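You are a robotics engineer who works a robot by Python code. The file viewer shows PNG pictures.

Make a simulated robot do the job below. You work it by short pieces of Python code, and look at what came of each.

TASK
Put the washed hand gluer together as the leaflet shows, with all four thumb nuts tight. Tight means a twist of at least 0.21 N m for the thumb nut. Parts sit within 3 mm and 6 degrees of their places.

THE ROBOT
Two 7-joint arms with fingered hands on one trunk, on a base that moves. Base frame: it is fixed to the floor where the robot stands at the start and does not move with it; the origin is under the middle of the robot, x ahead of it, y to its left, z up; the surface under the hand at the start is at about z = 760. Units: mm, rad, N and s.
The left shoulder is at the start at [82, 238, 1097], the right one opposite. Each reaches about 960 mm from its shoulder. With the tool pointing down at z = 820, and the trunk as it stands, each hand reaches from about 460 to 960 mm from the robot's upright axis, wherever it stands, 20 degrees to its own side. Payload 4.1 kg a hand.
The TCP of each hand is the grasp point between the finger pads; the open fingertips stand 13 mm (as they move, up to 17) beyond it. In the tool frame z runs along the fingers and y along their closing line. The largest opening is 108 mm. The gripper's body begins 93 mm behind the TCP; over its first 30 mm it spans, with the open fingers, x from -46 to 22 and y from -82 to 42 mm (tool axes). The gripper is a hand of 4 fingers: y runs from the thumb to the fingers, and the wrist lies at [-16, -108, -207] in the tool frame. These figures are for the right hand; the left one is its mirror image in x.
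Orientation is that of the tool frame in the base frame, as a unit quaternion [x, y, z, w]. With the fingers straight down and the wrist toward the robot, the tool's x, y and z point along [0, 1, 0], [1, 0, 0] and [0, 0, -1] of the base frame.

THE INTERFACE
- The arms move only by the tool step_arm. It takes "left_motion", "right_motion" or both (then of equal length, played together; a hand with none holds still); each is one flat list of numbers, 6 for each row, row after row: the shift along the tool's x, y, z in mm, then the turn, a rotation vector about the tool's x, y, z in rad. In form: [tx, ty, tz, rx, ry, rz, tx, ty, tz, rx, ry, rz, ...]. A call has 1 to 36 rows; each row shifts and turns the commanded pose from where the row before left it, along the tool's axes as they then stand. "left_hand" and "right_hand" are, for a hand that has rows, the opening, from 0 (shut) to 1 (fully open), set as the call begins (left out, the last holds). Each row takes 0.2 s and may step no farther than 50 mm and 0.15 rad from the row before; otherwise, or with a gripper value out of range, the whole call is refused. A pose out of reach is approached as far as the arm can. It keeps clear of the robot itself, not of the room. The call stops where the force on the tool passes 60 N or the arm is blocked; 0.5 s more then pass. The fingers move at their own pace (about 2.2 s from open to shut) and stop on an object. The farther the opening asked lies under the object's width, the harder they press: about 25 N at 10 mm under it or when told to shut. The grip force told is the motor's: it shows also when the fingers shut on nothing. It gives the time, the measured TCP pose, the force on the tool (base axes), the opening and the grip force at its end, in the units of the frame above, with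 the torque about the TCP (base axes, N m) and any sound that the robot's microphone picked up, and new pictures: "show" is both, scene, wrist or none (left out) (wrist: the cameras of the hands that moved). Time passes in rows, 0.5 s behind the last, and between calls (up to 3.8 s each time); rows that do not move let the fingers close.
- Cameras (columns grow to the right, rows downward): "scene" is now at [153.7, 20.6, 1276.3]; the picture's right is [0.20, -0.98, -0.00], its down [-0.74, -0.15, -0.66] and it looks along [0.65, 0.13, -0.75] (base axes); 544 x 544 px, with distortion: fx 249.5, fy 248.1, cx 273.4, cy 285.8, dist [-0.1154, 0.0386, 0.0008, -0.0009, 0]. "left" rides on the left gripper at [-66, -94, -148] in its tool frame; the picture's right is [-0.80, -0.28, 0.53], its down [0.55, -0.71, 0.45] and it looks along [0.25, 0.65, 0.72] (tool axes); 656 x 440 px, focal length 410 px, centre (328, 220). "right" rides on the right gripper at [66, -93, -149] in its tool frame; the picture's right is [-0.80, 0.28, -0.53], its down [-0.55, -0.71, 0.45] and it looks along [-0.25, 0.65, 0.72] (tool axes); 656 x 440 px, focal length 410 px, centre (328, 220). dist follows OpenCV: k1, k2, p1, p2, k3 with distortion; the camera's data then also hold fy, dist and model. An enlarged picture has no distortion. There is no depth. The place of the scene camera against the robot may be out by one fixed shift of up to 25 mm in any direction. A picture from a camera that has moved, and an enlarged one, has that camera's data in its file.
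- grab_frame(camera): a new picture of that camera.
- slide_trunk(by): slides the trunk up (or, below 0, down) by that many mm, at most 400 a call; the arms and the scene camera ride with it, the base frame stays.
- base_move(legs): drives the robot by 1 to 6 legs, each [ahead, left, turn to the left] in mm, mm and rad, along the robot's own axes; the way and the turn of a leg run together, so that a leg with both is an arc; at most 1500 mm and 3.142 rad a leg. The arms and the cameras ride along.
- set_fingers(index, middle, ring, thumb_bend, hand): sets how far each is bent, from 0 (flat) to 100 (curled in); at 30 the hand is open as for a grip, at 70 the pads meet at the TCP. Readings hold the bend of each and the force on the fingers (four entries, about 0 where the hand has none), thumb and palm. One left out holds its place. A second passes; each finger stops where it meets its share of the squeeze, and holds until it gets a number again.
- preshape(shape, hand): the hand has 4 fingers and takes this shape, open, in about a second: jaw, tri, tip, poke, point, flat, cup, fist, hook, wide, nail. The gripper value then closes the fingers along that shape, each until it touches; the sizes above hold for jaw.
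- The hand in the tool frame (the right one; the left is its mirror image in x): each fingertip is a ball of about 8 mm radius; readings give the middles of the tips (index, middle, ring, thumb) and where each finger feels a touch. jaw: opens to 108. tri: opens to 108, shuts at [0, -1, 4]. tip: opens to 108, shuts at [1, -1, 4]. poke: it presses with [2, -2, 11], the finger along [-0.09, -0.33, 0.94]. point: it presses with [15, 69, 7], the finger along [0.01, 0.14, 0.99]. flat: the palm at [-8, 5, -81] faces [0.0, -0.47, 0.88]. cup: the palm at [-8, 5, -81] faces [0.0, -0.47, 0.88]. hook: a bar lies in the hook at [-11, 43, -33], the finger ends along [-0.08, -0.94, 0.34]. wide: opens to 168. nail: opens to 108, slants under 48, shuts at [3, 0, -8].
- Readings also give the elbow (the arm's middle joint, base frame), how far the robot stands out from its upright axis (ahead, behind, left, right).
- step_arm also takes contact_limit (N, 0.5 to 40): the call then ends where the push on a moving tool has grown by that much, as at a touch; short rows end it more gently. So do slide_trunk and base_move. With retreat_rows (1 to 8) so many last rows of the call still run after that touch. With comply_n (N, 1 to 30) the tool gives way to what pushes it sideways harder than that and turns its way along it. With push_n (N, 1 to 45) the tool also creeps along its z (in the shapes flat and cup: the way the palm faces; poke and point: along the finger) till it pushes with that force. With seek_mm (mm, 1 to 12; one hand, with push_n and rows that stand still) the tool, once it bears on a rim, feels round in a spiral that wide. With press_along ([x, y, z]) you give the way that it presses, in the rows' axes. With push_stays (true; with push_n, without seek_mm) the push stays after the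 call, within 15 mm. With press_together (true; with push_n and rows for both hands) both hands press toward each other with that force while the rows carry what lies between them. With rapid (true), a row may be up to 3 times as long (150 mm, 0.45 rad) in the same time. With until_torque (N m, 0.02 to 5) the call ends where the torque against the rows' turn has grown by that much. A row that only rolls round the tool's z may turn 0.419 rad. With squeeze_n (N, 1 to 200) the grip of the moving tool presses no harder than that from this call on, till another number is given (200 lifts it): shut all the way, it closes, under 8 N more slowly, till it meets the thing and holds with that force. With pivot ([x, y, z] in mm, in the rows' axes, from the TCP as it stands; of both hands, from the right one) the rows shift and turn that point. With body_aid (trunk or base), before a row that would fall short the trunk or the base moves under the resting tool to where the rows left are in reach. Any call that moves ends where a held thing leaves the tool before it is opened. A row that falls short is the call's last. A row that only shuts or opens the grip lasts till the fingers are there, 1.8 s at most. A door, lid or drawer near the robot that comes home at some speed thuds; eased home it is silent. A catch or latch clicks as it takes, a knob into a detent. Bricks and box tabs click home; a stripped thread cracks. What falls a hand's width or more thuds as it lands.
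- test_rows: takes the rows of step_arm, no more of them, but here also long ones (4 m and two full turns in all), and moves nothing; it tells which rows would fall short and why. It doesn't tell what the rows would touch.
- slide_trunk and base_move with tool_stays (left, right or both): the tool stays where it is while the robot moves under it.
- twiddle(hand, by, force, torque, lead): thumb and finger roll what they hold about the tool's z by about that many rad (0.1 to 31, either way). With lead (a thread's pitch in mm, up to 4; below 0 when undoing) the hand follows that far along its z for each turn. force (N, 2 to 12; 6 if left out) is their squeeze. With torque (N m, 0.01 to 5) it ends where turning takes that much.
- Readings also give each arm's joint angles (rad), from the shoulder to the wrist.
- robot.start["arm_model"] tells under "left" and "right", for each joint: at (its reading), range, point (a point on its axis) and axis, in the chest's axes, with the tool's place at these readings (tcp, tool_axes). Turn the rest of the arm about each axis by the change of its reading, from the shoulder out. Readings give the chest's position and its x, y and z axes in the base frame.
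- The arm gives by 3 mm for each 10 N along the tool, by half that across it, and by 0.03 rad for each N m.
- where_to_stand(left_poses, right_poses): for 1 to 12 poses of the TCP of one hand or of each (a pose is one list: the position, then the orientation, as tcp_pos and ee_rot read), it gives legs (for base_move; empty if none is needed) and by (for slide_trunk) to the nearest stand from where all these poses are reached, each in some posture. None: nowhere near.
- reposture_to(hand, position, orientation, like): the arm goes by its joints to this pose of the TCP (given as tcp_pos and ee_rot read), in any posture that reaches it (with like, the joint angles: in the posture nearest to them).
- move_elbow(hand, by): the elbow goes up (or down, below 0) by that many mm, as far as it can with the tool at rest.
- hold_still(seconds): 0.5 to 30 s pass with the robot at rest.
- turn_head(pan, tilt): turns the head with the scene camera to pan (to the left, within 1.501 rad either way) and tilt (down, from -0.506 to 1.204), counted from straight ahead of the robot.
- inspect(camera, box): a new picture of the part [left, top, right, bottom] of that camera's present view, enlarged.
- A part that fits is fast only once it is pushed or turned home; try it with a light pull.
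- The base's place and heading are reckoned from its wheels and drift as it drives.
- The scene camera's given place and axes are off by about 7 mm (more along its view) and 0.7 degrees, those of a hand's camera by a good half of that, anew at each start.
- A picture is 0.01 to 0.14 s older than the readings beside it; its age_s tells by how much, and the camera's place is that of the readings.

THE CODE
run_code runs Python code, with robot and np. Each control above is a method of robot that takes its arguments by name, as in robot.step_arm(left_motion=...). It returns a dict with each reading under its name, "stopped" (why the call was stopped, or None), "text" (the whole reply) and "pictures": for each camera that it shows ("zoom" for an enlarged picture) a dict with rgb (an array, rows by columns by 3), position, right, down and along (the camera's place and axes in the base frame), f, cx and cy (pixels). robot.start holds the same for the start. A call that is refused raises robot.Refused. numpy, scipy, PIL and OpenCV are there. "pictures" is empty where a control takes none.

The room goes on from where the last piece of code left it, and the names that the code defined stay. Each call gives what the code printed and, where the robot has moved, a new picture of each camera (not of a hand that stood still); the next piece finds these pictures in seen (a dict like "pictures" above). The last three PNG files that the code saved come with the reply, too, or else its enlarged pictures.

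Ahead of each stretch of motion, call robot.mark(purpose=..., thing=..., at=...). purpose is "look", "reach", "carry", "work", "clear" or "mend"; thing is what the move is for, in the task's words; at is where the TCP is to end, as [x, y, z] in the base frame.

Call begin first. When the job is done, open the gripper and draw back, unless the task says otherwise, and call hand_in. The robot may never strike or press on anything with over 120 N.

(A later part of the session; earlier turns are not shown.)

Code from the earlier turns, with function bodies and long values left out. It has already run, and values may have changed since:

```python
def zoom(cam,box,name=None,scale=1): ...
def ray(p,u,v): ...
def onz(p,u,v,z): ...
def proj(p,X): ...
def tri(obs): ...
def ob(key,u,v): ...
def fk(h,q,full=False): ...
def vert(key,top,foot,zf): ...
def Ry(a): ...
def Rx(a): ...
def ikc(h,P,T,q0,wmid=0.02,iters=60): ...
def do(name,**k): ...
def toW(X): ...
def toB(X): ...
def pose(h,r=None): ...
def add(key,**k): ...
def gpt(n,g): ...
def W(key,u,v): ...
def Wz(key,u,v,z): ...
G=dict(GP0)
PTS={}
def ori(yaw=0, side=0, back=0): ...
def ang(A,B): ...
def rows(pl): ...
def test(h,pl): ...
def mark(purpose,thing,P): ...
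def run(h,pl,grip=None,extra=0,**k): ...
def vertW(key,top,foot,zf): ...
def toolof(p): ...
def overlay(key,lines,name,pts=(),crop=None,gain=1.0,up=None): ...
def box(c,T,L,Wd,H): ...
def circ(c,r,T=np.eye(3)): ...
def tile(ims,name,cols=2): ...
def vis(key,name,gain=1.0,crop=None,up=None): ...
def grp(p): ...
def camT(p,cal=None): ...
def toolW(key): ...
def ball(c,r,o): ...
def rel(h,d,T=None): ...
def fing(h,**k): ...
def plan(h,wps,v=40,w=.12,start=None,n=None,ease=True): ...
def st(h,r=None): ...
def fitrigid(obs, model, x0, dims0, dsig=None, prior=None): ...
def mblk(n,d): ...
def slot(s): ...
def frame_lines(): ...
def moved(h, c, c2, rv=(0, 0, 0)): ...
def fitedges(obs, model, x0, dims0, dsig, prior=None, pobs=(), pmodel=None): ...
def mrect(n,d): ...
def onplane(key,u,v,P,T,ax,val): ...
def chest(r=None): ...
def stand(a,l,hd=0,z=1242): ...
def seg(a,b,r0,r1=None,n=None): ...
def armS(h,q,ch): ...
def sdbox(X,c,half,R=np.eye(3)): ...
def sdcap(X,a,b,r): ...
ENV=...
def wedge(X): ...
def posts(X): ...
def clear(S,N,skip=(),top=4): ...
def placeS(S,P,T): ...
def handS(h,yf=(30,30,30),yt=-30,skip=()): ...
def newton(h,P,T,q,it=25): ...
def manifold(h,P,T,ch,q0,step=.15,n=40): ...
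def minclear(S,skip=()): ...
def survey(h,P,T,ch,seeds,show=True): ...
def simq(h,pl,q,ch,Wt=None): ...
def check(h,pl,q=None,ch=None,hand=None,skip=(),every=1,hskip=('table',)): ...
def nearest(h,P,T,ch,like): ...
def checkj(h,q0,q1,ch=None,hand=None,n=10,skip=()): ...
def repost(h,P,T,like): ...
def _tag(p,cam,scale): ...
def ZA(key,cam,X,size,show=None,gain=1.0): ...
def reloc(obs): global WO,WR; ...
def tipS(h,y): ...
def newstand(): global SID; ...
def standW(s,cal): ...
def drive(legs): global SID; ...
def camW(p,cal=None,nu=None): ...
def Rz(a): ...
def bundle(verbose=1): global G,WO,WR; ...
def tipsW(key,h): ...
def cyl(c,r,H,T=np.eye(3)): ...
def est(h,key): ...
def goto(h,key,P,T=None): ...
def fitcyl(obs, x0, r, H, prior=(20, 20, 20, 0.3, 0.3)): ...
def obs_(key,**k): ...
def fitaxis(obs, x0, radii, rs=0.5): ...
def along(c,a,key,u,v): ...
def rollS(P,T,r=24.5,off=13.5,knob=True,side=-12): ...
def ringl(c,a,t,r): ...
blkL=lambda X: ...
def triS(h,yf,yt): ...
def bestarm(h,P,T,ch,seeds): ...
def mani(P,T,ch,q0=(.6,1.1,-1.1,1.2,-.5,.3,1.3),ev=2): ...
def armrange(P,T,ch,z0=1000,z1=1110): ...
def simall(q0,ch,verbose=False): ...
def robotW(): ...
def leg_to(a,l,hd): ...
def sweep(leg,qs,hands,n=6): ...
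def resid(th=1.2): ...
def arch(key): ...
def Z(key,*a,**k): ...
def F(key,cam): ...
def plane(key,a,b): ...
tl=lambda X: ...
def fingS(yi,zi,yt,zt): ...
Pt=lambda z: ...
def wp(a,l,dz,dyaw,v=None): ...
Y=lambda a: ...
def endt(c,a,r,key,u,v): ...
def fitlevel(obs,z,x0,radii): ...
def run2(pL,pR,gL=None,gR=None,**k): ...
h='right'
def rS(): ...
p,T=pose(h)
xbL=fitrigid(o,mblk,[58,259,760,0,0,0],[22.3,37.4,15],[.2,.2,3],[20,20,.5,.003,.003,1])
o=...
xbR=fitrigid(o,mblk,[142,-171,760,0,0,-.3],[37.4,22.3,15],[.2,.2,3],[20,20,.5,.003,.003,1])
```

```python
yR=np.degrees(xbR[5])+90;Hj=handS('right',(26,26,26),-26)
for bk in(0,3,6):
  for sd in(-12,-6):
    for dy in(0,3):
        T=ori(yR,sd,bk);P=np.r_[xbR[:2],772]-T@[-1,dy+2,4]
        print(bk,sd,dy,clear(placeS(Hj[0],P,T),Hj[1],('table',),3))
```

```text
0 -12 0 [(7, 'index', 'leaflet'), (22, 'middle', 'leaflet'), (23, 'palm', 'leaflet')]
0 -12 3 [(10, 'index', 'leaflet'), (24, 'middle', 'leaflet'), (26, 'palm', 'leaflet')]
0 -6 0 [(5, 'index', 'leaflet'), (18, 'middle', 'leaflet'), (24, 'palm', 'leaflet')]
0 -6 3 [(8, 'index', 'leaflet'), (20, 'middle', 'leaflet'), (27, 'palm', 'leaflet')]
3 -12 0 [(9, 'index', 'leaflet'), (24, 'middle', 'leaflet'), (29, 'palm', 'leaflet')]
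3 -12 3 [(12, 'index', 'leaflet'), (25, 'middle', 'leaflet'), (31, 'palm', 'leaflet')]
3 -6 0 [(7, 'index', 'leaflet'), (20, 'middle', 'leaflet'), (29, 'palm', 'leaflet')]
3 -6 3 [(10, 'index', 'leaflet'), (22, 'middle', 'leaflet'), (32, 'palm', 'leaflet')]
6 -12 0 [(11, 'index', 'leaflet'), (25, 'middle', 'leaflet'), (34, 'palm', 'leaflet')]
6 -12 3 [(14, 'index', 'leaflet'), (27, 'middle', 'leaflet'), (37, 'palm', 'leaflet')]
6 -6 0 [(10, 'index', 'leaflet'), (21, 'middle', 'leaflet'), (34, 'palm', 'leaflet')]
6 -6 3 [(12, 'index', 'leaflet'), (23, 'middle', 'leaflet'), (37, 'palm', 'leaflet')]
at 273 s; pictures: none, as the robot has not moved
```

```python
p,T=pose('right')
TgR=ori(yR,-12);PgR=np.r_[xbR[:2],772]-TgR@[-1,3,4];TgL=ori(np.degrees(xbL[5]),12);PgL=np.r_[xbL[:2],772]-TgL@[0,3,4]
p0=p+[1,0,-1]
pl0=[(p,T)]+[(p0,T)]*3+plan('right',[(p0+[0,0,35],T,15),(p0+[12,-8,75],ori(3,-8,-2))],v=25,start=(p0,T),ease=False)[1:]
wR=[((70,-85,955),ori(25,-10)),((120,-170,925),ori(55,-12)),(PgR+[-3,-8,75],TgR),(PgR+[0,0,22],TgR,14)]
plR=plan('right',wR,v=36,w=.13,start=pl0[-1]);Q=check('right',pl0+plR[1:],hand=handS('right',(30,30,30),-30),every=2)
plL=plan('left',[(PgL+[-8,14,110],TgL),(PgL+[0,0,22],TgL,14)],n=len(plR)-1);Q=check('left',plL,hand=handS('left',(28,28,28),-28),every=4)
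```

```text
0 [-14.   8. 855.] [ 0.99  0.57 -1.63  2.25  0.24 -1.6   2.03] lim4 0.27 el [ -79. -371. 1076.] (111, 'fore', 'posts') (4, 'index', 'silver') 
2 [-13.   8. 854.] [ 0.99  0.57 -1.63  2.24  0.25 -1.6   2.03] lim4 0.27 el [ -79. -372. 1076.] (110, 'fore', 'posts') (5, 'index', 'silver') 
4 [-13.   8. 867.] [ 1.01  0.58 -1.61  2.27  0.27 -1.62  2.02] lim4 0.25 el [ -76. -372. 1082.] (118, 'fore', 'posts') (4, 'middle', 'silver') 
6 [-13.   8. 892.] [ 1.04  0.59 -1.58  2.32  0.33 -1.65  2.02] lim4 0.20 el [ -69. -372. 1096.] (135, 'fore', 'posts') (15, 'middle', 'silver') 
8 [ -1.  -0. 929.] [ 1.11  0.66 -1.5   2.36  0.46 -1.59  1.93] lim4 0.15 el [ -61. -389. 1131.] (166, 'fore', 'posts') (43, 'thumb', 'silver') 
10 [ 28. -32. 943.] [ 1.12  0.82 -1.47  2.36  0.5  -1.37  1.75] lim4 0.16 el [ -77. -438. 1162.] (163, 'wrist', 'posts') (56, 'thumb', 'silver') 
12 [ 69. -83. 955.] [ 1.14  1.03 -1.45  2.28  0.63 -0.97  1.4 ] lim4 0.23 el [-112. -497. 1205.] (167, 'wrist', 'posts') (43, 'thumb', 'posts') 
14 [  96. -131.  948.] [ 1.23  1.15 -1.54  2.15  0.94 -0.62  0.93] lim4 0.36 el [-130. -519. 1248.] (191, 'wrist', 'posts') (58, 'thumb', 'posts') 
16 [ 117. -167.  929.] [ 1.38  1.14 -1.69  1.97  1.59 -0.44  0.18] lim4 0.54 el [-118. -507. 1286.] (211, 'wrist', 'posts') (49, 'ring', 'leaflet') 
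18 [ 134. -181.  873.] [ 1.25  1.04 -1.56  1.74  1.94 -0.57 -0.37] lim4 0.78 el [-102. -491. 1237.] (183, 'wrist', 'leaflet') (30, 'middle', 'leaflet') 
20 [ 138. -182.  839.] [ 1.19  0.98 -1.53  1.64  1.98 -0.6  -0.51] lim4 0.87 el [ -97. -480. 1209.] (166, 'wrist', 'leaflet') (22, 'index', 'leaflet') 
22 [ 140. -178.  812.] [ 1.15  0.94 -1.53  1.59  1.97 -0.59 -0.54] lim5 0.89 el [ -93. -471. 1191.] (152, 'wrist', 'leaflet') (12, 'index', 'leaflet') 
24 [ 140. -174.  798.] [ 1.14  0.91 -1.53  1.56  1.97 -0.58 -0.55] lim5 0.89 el [ -91. -465. 1181.] (144, 'wrist', 'leaflet') (6, 'index', 'leaflet') 
0 [ 25. 313. 985.] [ 1.08  1.68 -1.42  2.28  1.56 -0.43  0.38] lim4 0.23 el [-298.  600. 1321.] (280, 'wrist', 'pages') (155, 'index', 'posts') 
4 [ 39. 289. 938.] [ 0.8   1.55 -1.33  2.32  0.64 -0.57  1.31] lim4 0.20 el [-281.  601. 1260.] (252, 'wrist', 'posts') (126, 'index', 'posts') 
8 [ 49. 271. 874.] [ 0.64  1.35 -1.28  2.26  0.31 -0.84  1.63] lim4 0.26 el [-258.  587. 1179.] (184, 'wrist', 'posts') (97, 'middle', 'leaflet') 
12 [ 53. 264. 831.] [ 0.59  1.26 -1.29  2.16  0.22 -0.82  1.64] lim4 0.35 el [-253.  576. 1144.] (158, 'wrist', 'posts') (72, 'middle', 'leaflet') 
16 [ 56. 260. 798.] [ 0.55  1.19 -1.3   2.08  0.16 -0.79  1.65] lim4 0.43 el [-252.  567. 1119.] (141, 'wrist', 'posts') (53, 'middle', 'leaflet')
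at 273 s; pictures: none, as the robot has not moved
```

```python
mark('clear','steel roller',pl0[-1][0])
r=run('right',pl0,grip=.48)
mark('reach','black pressure block',PgR)
plR=plan('right',wR,v=36,w=.13);plL=plan('left',[(PgL+[-8,14,110],TgL),(PgL+[0,0,22],TgL,14)],n=len(plR)-1)
r=run2(plL,plR,.38,.36)
Z('bk_r2','right',[240,200,480,361],'a.png',gain=1.6);Z('bk_l2','left',[220,200,460,361],'b.png',gain=1.4)
ZA('bk_s2','scene',[-12,8,830],150,'c.png')
```

```text
right t 275.7 P [ -0.72   0.55 930.4 ] F [-0.08 -1.39 -0.1 ] M [0.01 0.03 0.02] w 51.1 grip 0.1 ff [0.0, 0.0, 0.1, 0.0, 0.0, 0.0]
   q [1.093, 0.651, -1.496, 2.363, 0.442, -1.611, 1.92] elbow [ -59.98 -389.14 1123.1 ] chest z 1243.6
   err [-0.04  0.73  1.1 ] rot deg [-0.08 -0.42  0.12]
    ["right joints allow a turn about the tool's z of: [1.047, -4.538]"]
left t 279.4 P [ 58.29 257.62 797.6 ] F [ 0.78 -0.46 -0.4 ] M [-0.   -0.05 -0.01] w 39.9 grip 0.0 ff [0.0, 0.0, 0.0, 0.0, 0.0, 0.0]
   q [0.539, 1.187, -1.276, 2.075, 0.168, -0.789, 1.632] elbow [-253.87  562.97 1115.4 ] chest z 1243.5
   err [ 2.65 -2.46 -0.31] rot deg [-0.23 -0.09  0.05]
right t 279.4 P [ 141.99 -175.82  797.7 ] F [ 1.02  0.31 -0.3 ] M [0.03 0.03 0.01] w 38.3 grip 0.1 ff [0.0, 0.1, 0.0, 0.0, 0.1, 0.0]
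   q [1.122, 0.911, -1.51, 1.562, 1.941, -0.593, -0.534] elbow [ -93.95 -468.6  1177.1 ] chest z 1243.5
   err [ 1.73 -1.55 -0.42] rot deg [-0.28  0.32  0.08]
at 279 s; pictures: scene, right, left, a.png, b.png, c.png
```

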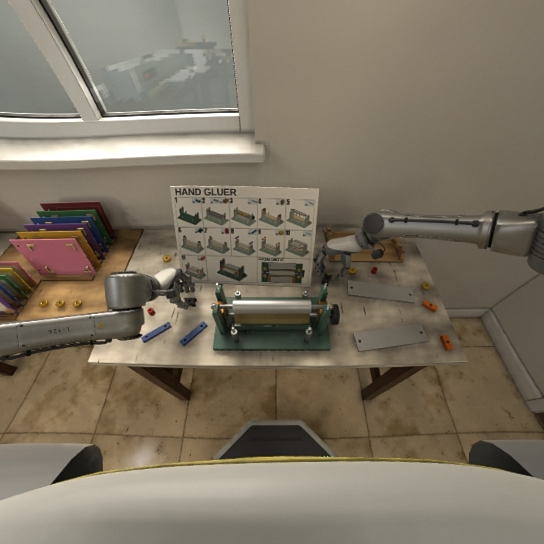

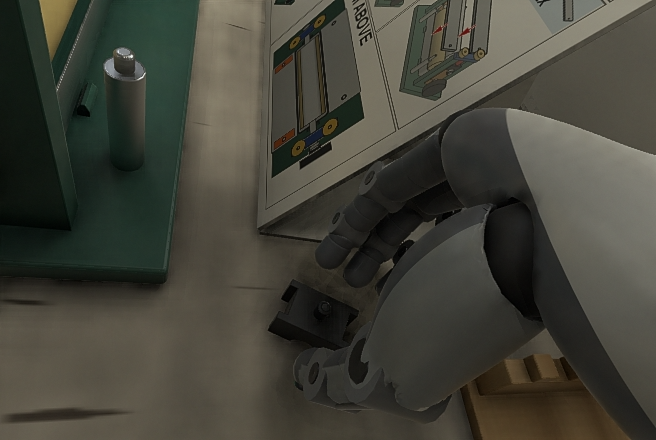

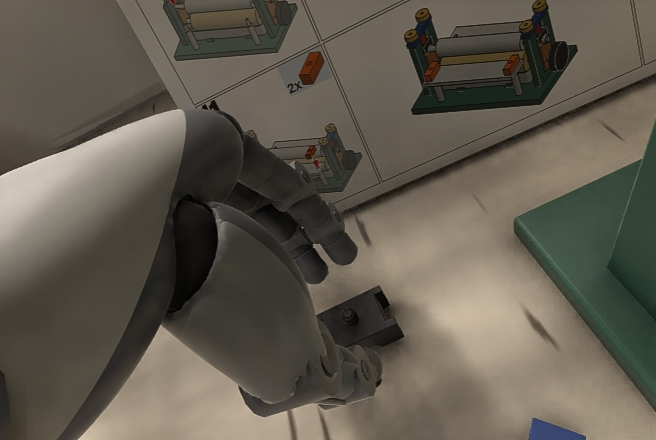

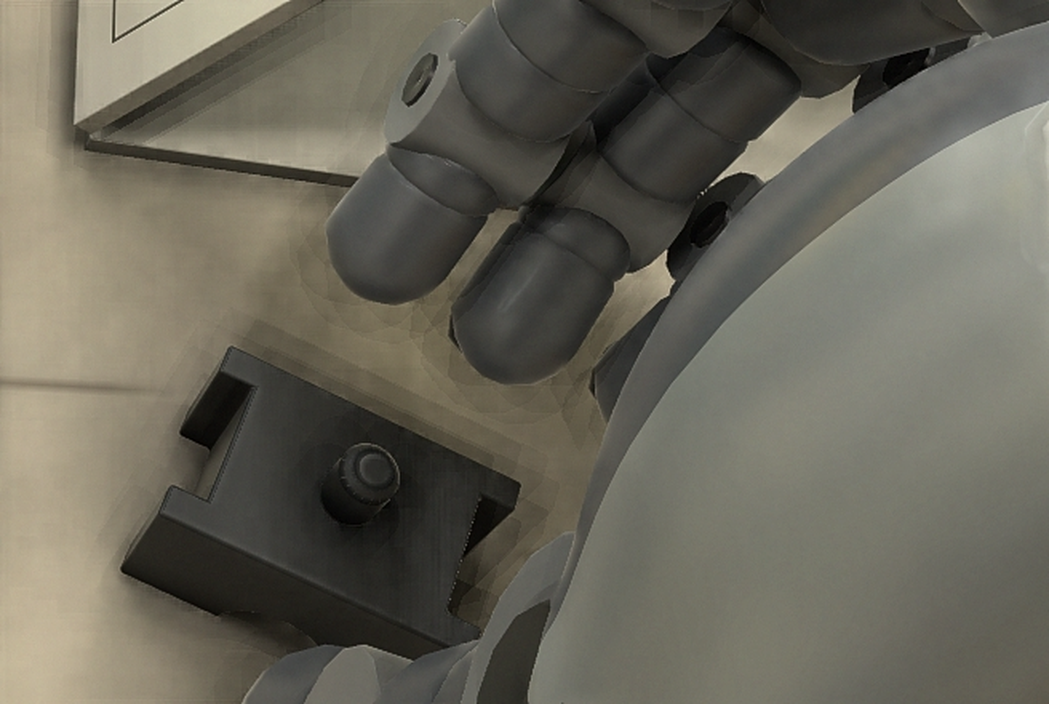

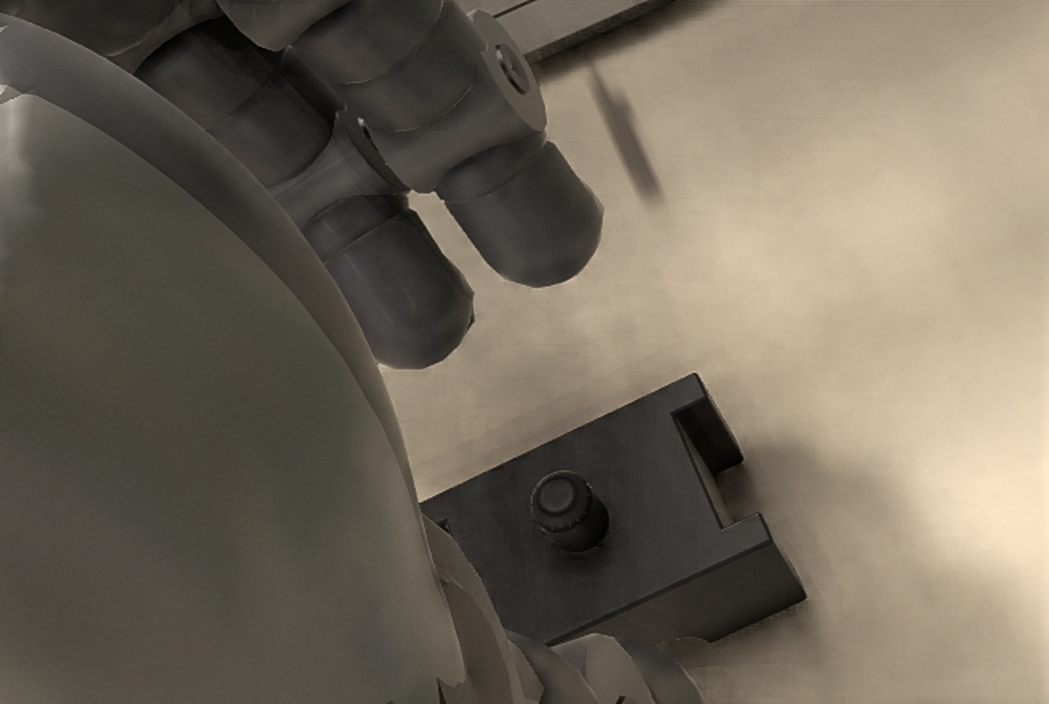

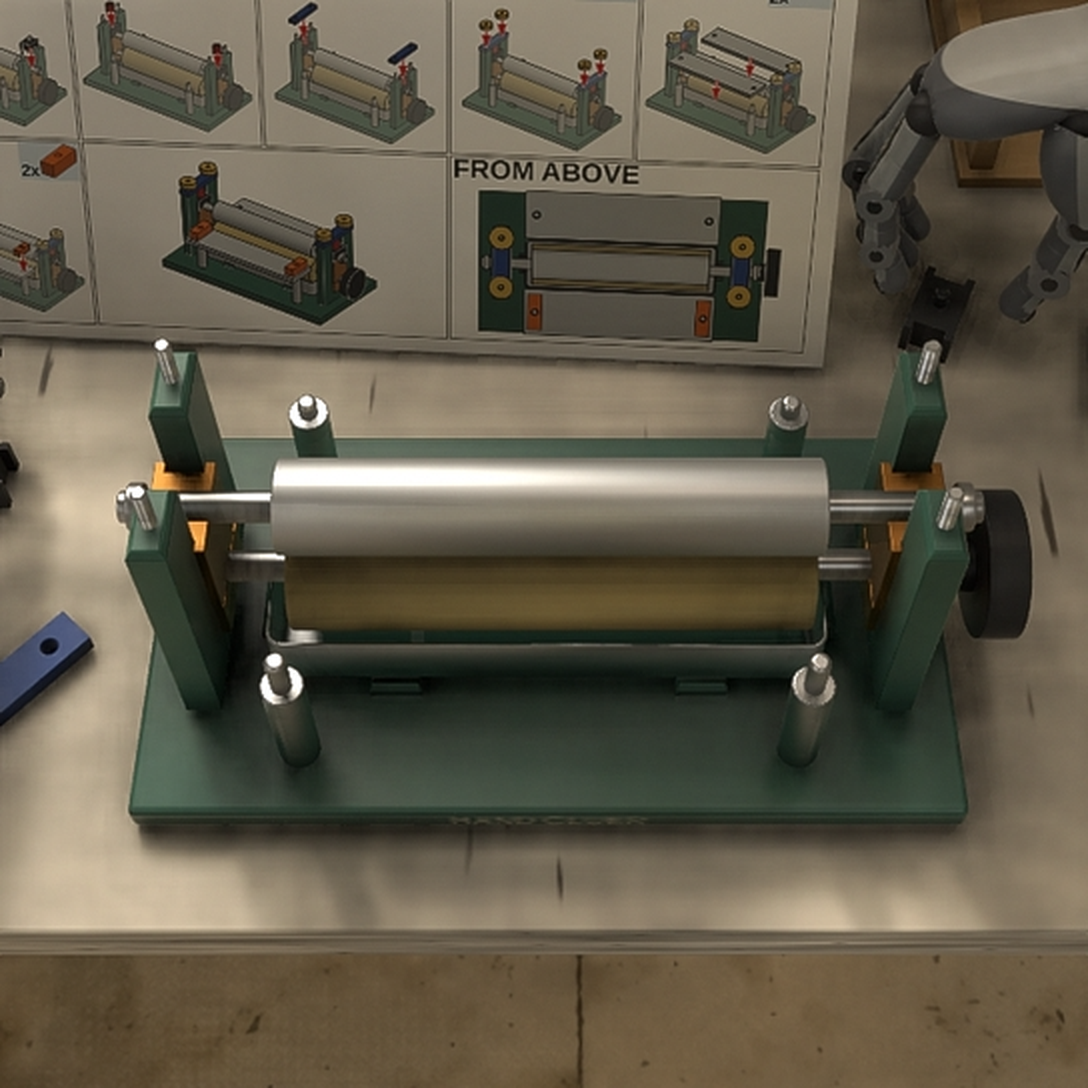

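```python
tg={}
for hh,key,uv,T_,t0 in(('right','bk_r2',(372,463),TgR,[-1,3,4]),('left','bk_l2',(558,492),TgL,[0,3,4])):
    c=Wz(key,*uv,784.5);Pc,_=toolW(key);p,_=pose(hh);want=np.r_[c[:2],772.3]-T_@t0
    tg[hh]=p+want-np.r_[Pc[:2],(Pc[2]+p[2])/2];print(hh,c,Pc,p,tg[hh])
pls={hh:plan(hh,[(tg[hh]+[0,0,9],T_),(tg[hh],T_)],v=6,n=4,ease=False) for hh,T_ in(('left',TgL),('right',TgR))}
r=run2(pls['left'],pls['right'],squeeze_n=16)
Z('bk_r3','right',[240,200,480,361],'a.png',gain=1.6);Z('bk_l3','left',[220,200,460,361],'b.png',gain=1.4)
print(tipsW('bk_r3','right'),tipsW('bk_l3','left'))
```

```text
right [ 141.06 -170.27  784.5 ] [ 139.98 -176.55  796.5 ] [ 141.99 -175.82  797.7 ] [ 141.68 -172.21  777.02]
left [ 59.92 258.78 784.5 ] [ 58.83 258.25 796.52] [ 58.29 257.62 797.6 ] [ 56.38 258.97 776.75]
left t 280.7 P [ 57.28 260.49 776.3 ] F [0.88 0.26 1.5 ] M [ 0.01 -0.03  0.  ] w 39.9 grip 0.1 ff [0.0, 0.0, 0.0, 0.0, 0.0, 0.0]
   q [0.524, 1.159, -1.292, 2.03, 0.127, -0.771, 1.646] elbow [-255.71  559.63 1104.8 ] chest z 1242.6
   err [ 0.9   1.52 -0.45] rot deg [ 0.28 -0.04 -0.06]
right t 280.7 P [ 140.53 -171.76  776.6 ] F [ 0.69 -0.42  0.4 ] M [-0.02  0.01  0.  ] w 38.3 grip 0.0 ff [0.1, 0.1, 0.0, 0.0, 0.0, 0.1]
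   q [1.1, 0.883, -1.524, 1.529, 1.955, -0.56, -0.574] elbow [ -91.11 -464.73 1164.  ] chest z 1242.6
   err [-1.15  0.45 -0.42] rot deg [ 0.1  -0.24  0.13]
[array([ 142.09, -143.69,  773.13]), array([ 158.31, -151.99,  770.28]), array([ 174.27, -158.44,  769.91]), array([ 127.81, -198.86,  772.39])] [array([ 85.58, 250.69, 772.41]), array([ 85.11, 268.71, 769.16]), array([ 86.34, 286.37, 769.57]), array([ 28.04, 262.03, 771.59])]
at 281 s; pictures: scene, right, left, a.png, b.png
```

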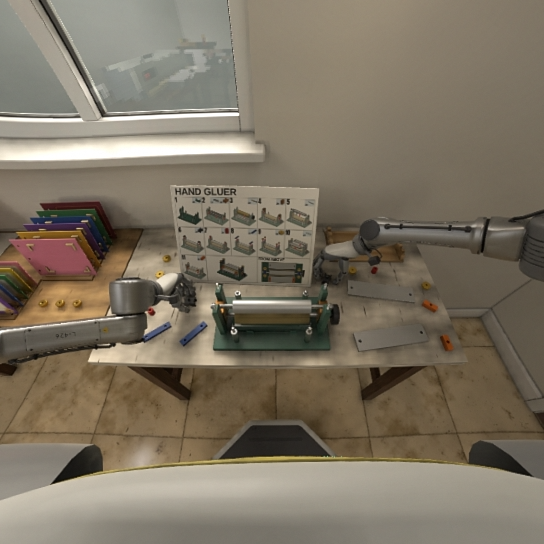

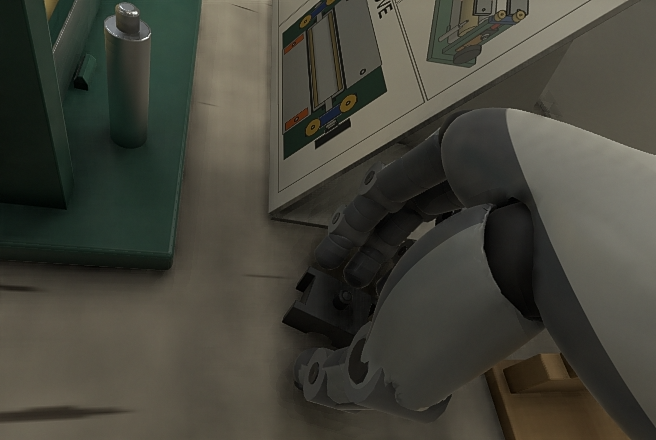

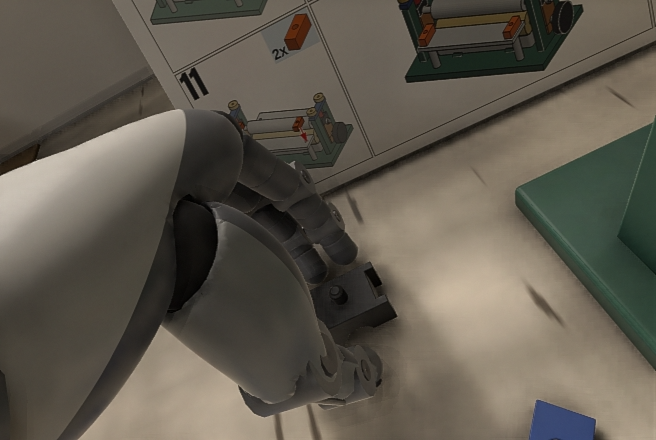

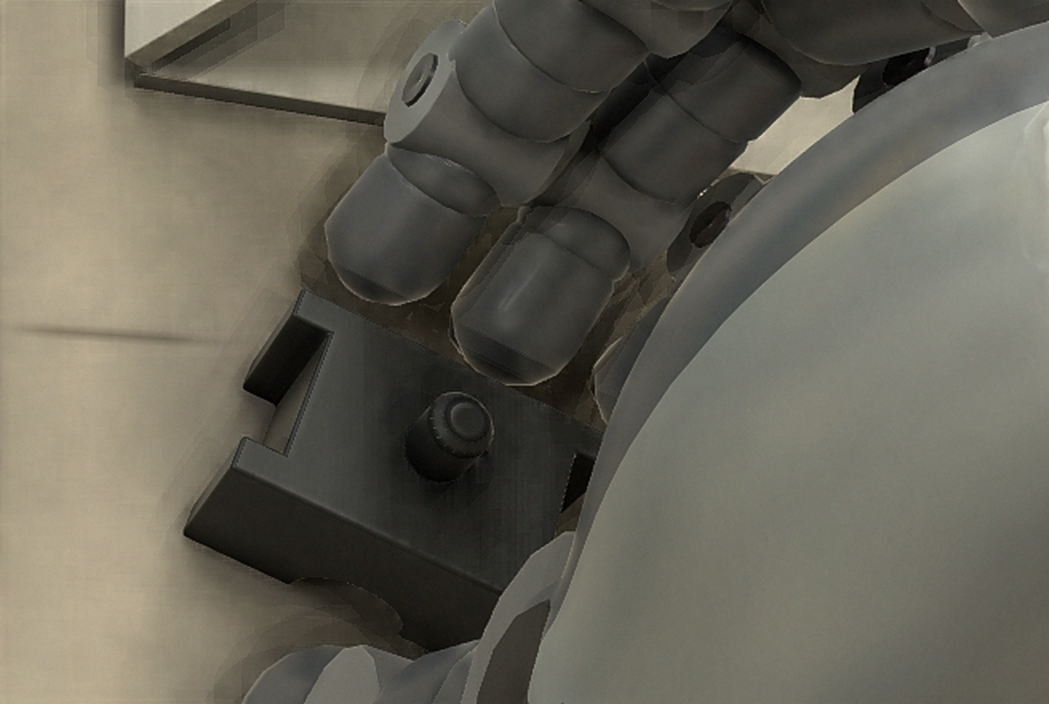

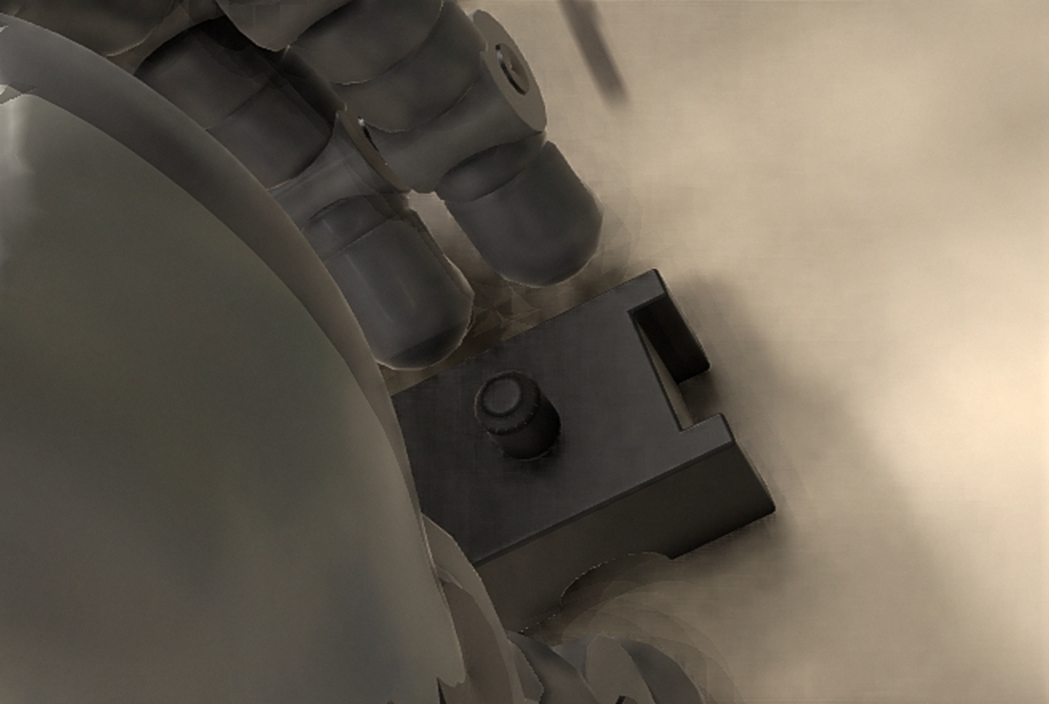

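```python
r=run2([pose('left'),(pose('left')[0]+[0,0,1.6],pose('left')[1])],[pose('right'),(pose('right')[0]+[0,0,1.3],pose('right')[1])])
r=fing('left',index=72,middle=72,thumb_bend=72);r=fing('right',index=72,middle=72,thumb_bend=72);st('left',r)
Z('bk_r4','right',[240,200,480,361],'a.png',gain=1.6);Z('bk_l4','left',[220,200,460,361],'b.png',gain=1.4)
```

```text
left t 281.3 P [ 55.81 260.39 777.2 ] F [-0.1   0.26 -0.3 ] M [ 0.    0.01 -0.01] w 39.9 grip 0.0 ff [0.0, 0.0, 0.0, 0.0, 0.0, 0.0]
   q [0.525, 1.162, -1.292, 2.032, 0.129, -0.771, 1.644] elbow [-252.6   561.41 1106.8 ] chest z 1242.6
   err [-1.47 -0.1  -0.7 ] rot deg [0. 0. 0.]
right t 281.3 P [ 138.55 -171.52  776.5 ] F [0.08 0.18 0.4 ] M [0.03 0.01 0.  ] w 38.3 grip 0.2 ff [0.0, 0.1, 0.0, 0.0, 0.0, 0.0]
   q [1.103, 0.885, -1.524, 1.532, 1.953, -0.56, -0.569] elbow [ -92.55 -462.1  1163.4 ] chest z 1242.6
   err [-1.98  0.23 -1.4 ] rot deg [0. 0. 0.]
left t 282.6 P [ 55.99 260.31 778.4 ] F [-0.83  0.59  2.5 ] M [-0.02 -0.04 -0.01] w 21.2 grip 11.3 ff [4.7, 5.7, 0.0, 0.0, 11.5, 0.1]
   q [0.525, 1.162, -1.292, 2.033, 0.129, -0.771, 1.644] elbow [-256.01  562.61 1105.  ] chest z 1242.6
   left_touch [[-11.0, 15.5, 6.6], [9.2, 15.6, 6.2], None, [-0.4, -6.5, 4.0]]
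   bend [57.0, 58.0, 55.0, 69.0] tips [[-11.4, 21.3, 7.3], [9.3, 21.2, 6.7], [26.7, 29.1, 0.3], [-0.3, -12.4, 4.3]]
right t 283.8 P [ 139.15 -170.92  778.8 ] F [ 0.01 -1.43  1.6 ] M [ 0.03 -0.03  0.06] w 21.2 grip 10.5 ff [4.7, 6.0, 0.1, 0.1, 11.5, 0.0]
   q [1.103, 0.885, -1.522, 1.531, 1.955, -0.562, -0.571] elbow [ -92.18 -464.68 1165.4 ] chest z 1242.6
   right_touch [[11.7, 15.6, 6.5], [-9.0, 16.4, 6.2], None, [0.0, -6.7, 5.0]]
   bend [57.0, 59.0, 55.0, 71.0] tips [[11.7, 21.7, 5.8], [-8.6, 21.5, 5.6], [-26.9, 27.6, 0.3], [0.2, -12.9, 5.1]]
left t 283.8 P [ 55.86 260.26 778.4 ] F [-0.36  0.16  2.6 ] M [-0.01 -0.03  0.02] w 20.9 grip 11.5 ff [4.9, 5.9, 0.0, 0.0, 11.6, 0.0]
   q [0.525, 1.162, -1.292, 2.033, 0.129, -0.771, 1.644] elbow [-256.59  558.16 1106.  ] chest z 1242.6
   left_touch [[-11.0, 17.4, 6.5], [9.1, 15.9, 6.3], None, [0.3, -6.1, 4.7]]
at 284 s; pictures: scene, right, left, a.png, b.png
```

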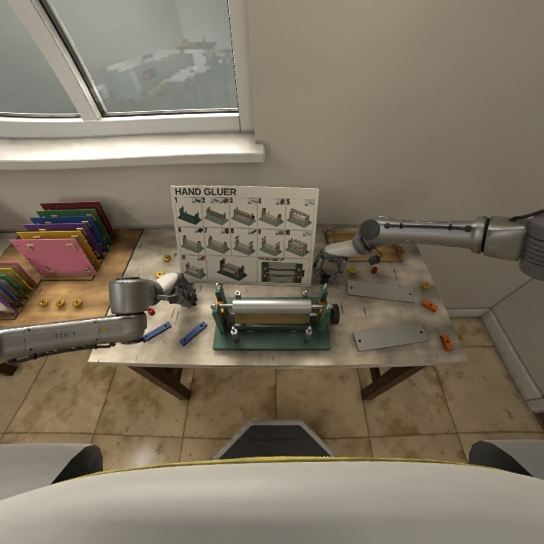

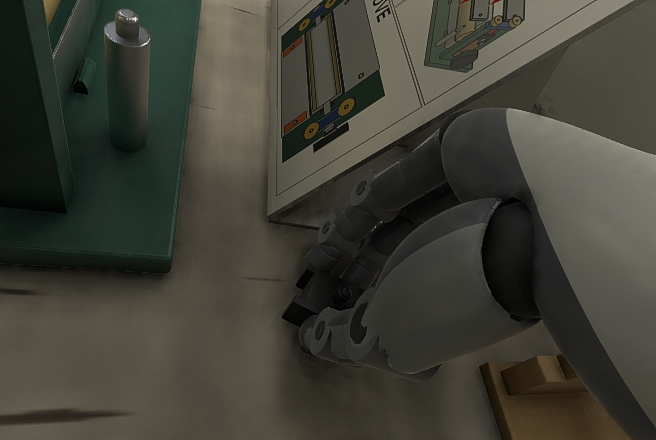

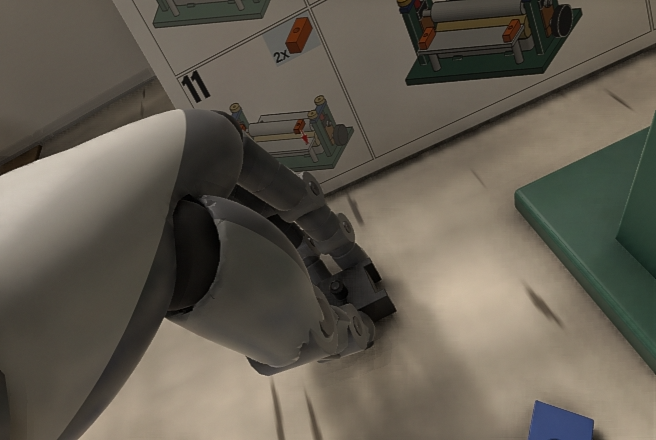

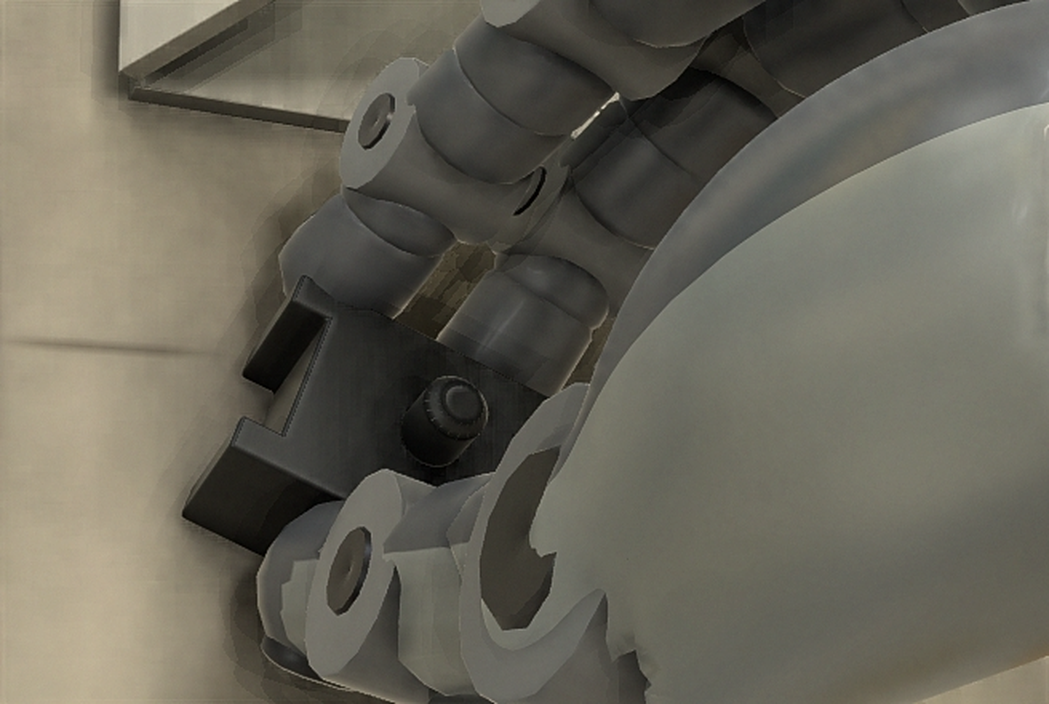

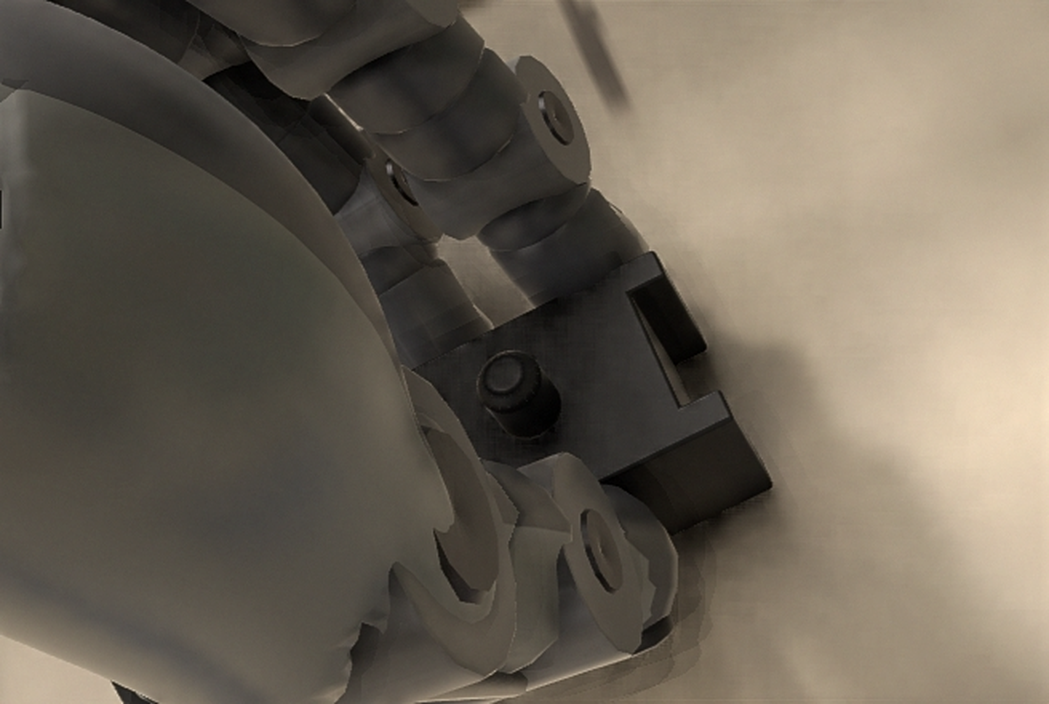

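```python
gy_=np.degrees(G['gyaw']);pL,TL=pose('left');pR,TR=pose('right')
cbL=np.r_[xbL[:2],760]+TgL[:,1]*1.5;cbR=np.r_[xbR[:2],760]+TgR[:,1]*1.5
PiL,TiL=moved('left',cbL,np.r_[slot('L'),905],(0,0,-np.degrees(xbL[5])-90+gy_));PiR,TiR=moved('right',cbR,np.r_[slot('R'),905],(0,0,-np.degrees(xbR[5])+gy_))
plL=plan('left',[(pL+[0,2,40],TL,20),((45,258,890),ori(-25,12)),((15,225,945),ori(-65,12)),(PiL+[2,20,24],TiL),(PiL+[0,0,12],TiL,12),(PiL,TiL,8)],v=35,w=.14)
plR=plan('right',[(pR+[-2,-4,40],TR,20),((115,-190,890),ori(72,-12)),((55,-175,945),ori(83,-12)),(PiR+[10,-12,24],TiR),(PiR+[0,0,12],TiR,12),(PiR,TiR,8)],n=len(plL)-1)
Q=check('left',plL,hand=handS('left',(21,21,29),-13),every=3);Q=check('right',plR,hand=handS('right',(21,21,28),-13),every=3)
```

```text
0 [ 56. 260. 778.] [ 0.53  1.16 -1.29  2.03  0.13 -0.77  1.64] lim4 0.48 el [-255.  560. 1105.] (133, 'wrist', 'table') (44, 'ring', 'leaflet') 
3 [ 56. 262. 825.] [ 0.6   1.25 -1.3   2.14  0.23 -0.79  1.61] lim4 0.38 el [-251.  572. 1142.] (154, 'wrist', 'posts') (66, 'ring', 'leaflet') 
6 [ 45. 258. 891.] [ 0.89  1.42 -1.48  2.22  0.62 -0.49  1.13] lim4 0.30 el [-241.  584. 1234.] (207, 'wrist', 'posts') (87, 'index', 'posts') 
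9 [ 28. 243. 932.] [ 1.37  1.45 -1.83  2.25  1.4  -0.34  0.28] lim4 0.27 el [-210.  563. 1317.] (244, 'wrist', 'posts') (70, 'index', 'posts') 
12 [  7. 212. 946.] [ 1.42  1.36 -1.7   2.18  2.02 -0.56 -0.47] lim4 0.34 el [-178.  544. 1320.] (239, 'wrist', 'leaflet') (46, 'index', 'posts') 
15 [ -9. 161. 946.] [ 1.42  1.22 -1.63  2.14  2.1  -0.71 -0.66] lim4 0.37 el [-134.  511. 1306.] (218, 'wrist', 'leaflet') (18, 'ring', 'posts') 
18 [-10. 147. 926.] [ 1.41  1.17 -1.66  2.14  2.05 -0.66 -0.63] lim4 0.38 el [-121.  501. 1295.] (195, 'wrist', 'posts') (15, 'ring', 'posts') 
19 [-10. 147. 923.] [ 1.4   1.16 -1.66  2.13  2.04 -0.66 -0.63] lim4 0.38 el [-121.  501. 1294.] (192, 'wrist', 'posts') (14, 'ring', 'posts') 
0 [ 139. -171.  779.] [ 1.1   0.89 -1.52  1.53  1.96 -0.56 -0.57] lim5 0.91 el [ -92. -463. 1166.] (135, 'wrist', 'posts') (7, 'index', 'leaflet') 
3 [ 138. -174.  811.] [ 1.15  0.94 -1.53  1.6   1.95 -0.58 -0.52] lim5 0.91 el [ -93. -473. 1189.] (153, 'wrist', 'leaflet') (15, 'index', 'leaflet') 
6 [ 124. -187.  869.] [ 1.21  1.03 -1.49  1.7   2.01 -0.68 -0.56] lim4 0.81 el [-105. -495. 1224.] (184, 'wrist', 'leaflet') (36, 'ring', 'leaflet') 
9 [  76. -182.  936.] [ 1.28  1.14 -1.45  1.89  2.07 -0.8  -0.6 ] lim4 0.62 el [-123. -515. 1264.] (214, 'wrist', 'leaflet') (53, 'index', 'posts') 
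12 [   8. -152.  948.] [ 1.31  1.17 -1.48  2.11  2.   -0.77 -0.54] lim4 0.40 el [-129. -521. 1276.] (229, 'wrist', 'posts') (17, 'middle', 'posts') 
15 [ -14. -132.  942.] [ 1.32  1.15 -1.51  2.18  1.93 -0.72 -0.46] lim4 0.34 el [-123. -515. 1274.] (211, 'wrist', 'posts') (21, 'ring', 'posts') 
18 [ -17. -129.  926.] [ 1.3   1.13 -1.53  2.17  1.89 -0.7  -0.46] lim4 0.34 el [-120. -512. 1265.] (195, 'wrist', 'posts') (16, 'ring', 'posts') 
19 [ -17. -129.  924.] [ 1.3   1.13 -1.53  2.17  1.89 -0.69 -0.46] lim4 0.34 el [-119. -512. 1264.] (193, 'wrist', 'posts') (16, 'index', 'posts')
at 284 s; pictures: none, as the robot has not moved
```

```python
mark('carry','black pressure block',PiR)
r=run2(plL,plR)
ZA('m_l','left',np.r_[slot('L'),905],150,'a.png',gain=1.4)
ZA('m_sl','scene',np.r_[slot('L'),905],45,'b.png',gain=1.2)
ZA('m_r','right',np.r_[slot('R'),905],150);ZA('m_sr','scene',np.r_[slot('R'),905],45)
```

```text
left t 288.5 P [-11.14 147.21 923.1 ] F [-0.37  0.39 -1.6 ] M [0.03 0.03 0.  ] w 20.8 grip 11.2 ff [5.2, 5.9, 0.0, 0.0, 11.0, 0.0]
   q [1.412, 1.166, -1.689, 2.142, 2.04, -0.632, -0.639] elbow [-121.2   502.25 1299.2 ] chest z 1246.5
   left_touch [[-11.2, 15.9, 7.2], [8.8, 17.2, 5.1], None, [-0.1, -6.0, 5.3]]
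   err [-0.82  0.15 -0.3 ] rot deg [-0.06  0.04  0.13]
right t 288.5 P [ -15.11 -128.66  923.4 ] F [ 0.7   0.34 -1.6 ] M [ 0.01  0.01 -0.02] w 21.2 grip 11.7 ff [4.9, 6.3, 0.1, 0.0, 11.0, 0.0]
   q [1.288, 1.121, -1.534, 2.169, 1.864, -0.689, -0.447] elbow [-117.3 -510.4 1264.5] chest z 1246.5
   right_touch [[12.0, 17.2, 6.8], [-9.4, 16.2, 5.9], None, [-0.4, -6.5, 4.9]]
   err [ 1.4   0.41 -0.4 ] rot deg [-0.03  0.11 -0.09]
at 289 s; pictures: scene, right, left, a.png, b.png
```

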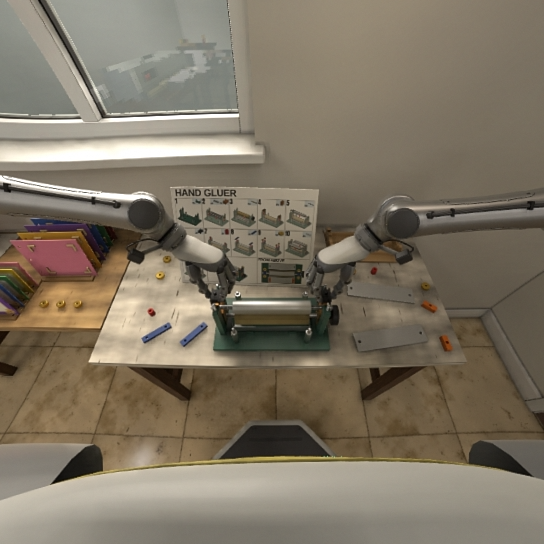

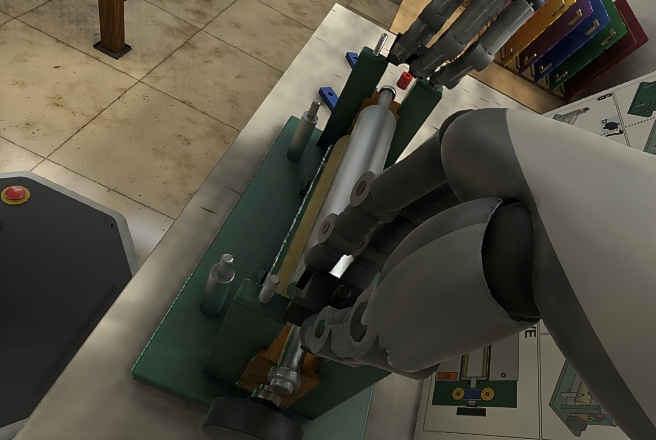

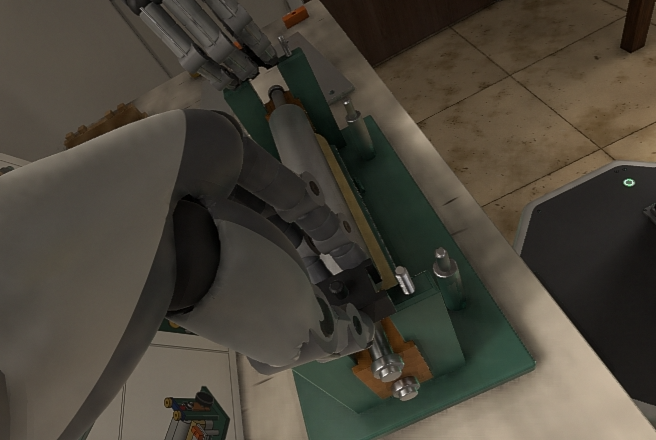

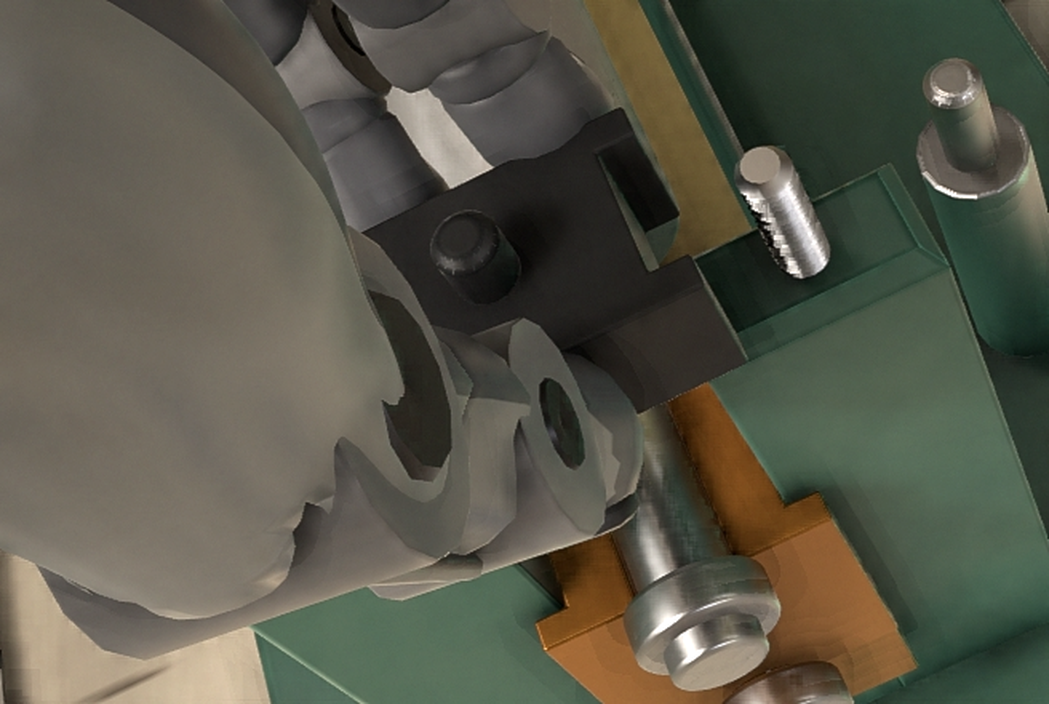

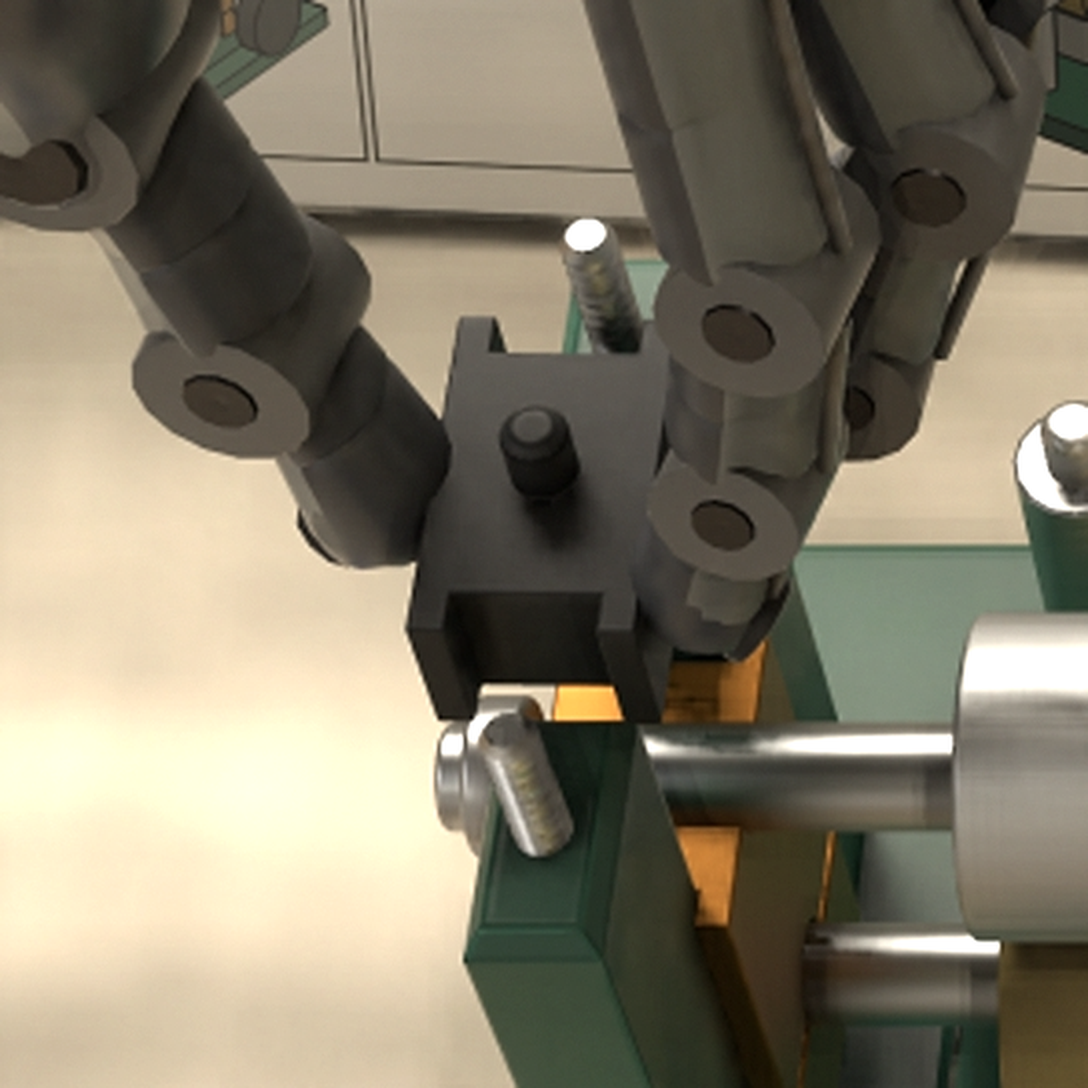

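```python
overlay('m_r',[],'a.png',gain=1.4);overlay('m_sr',[],'b.png',gain=1.3)
```

```text
at 289 s; pictures: a.png, b.png
```

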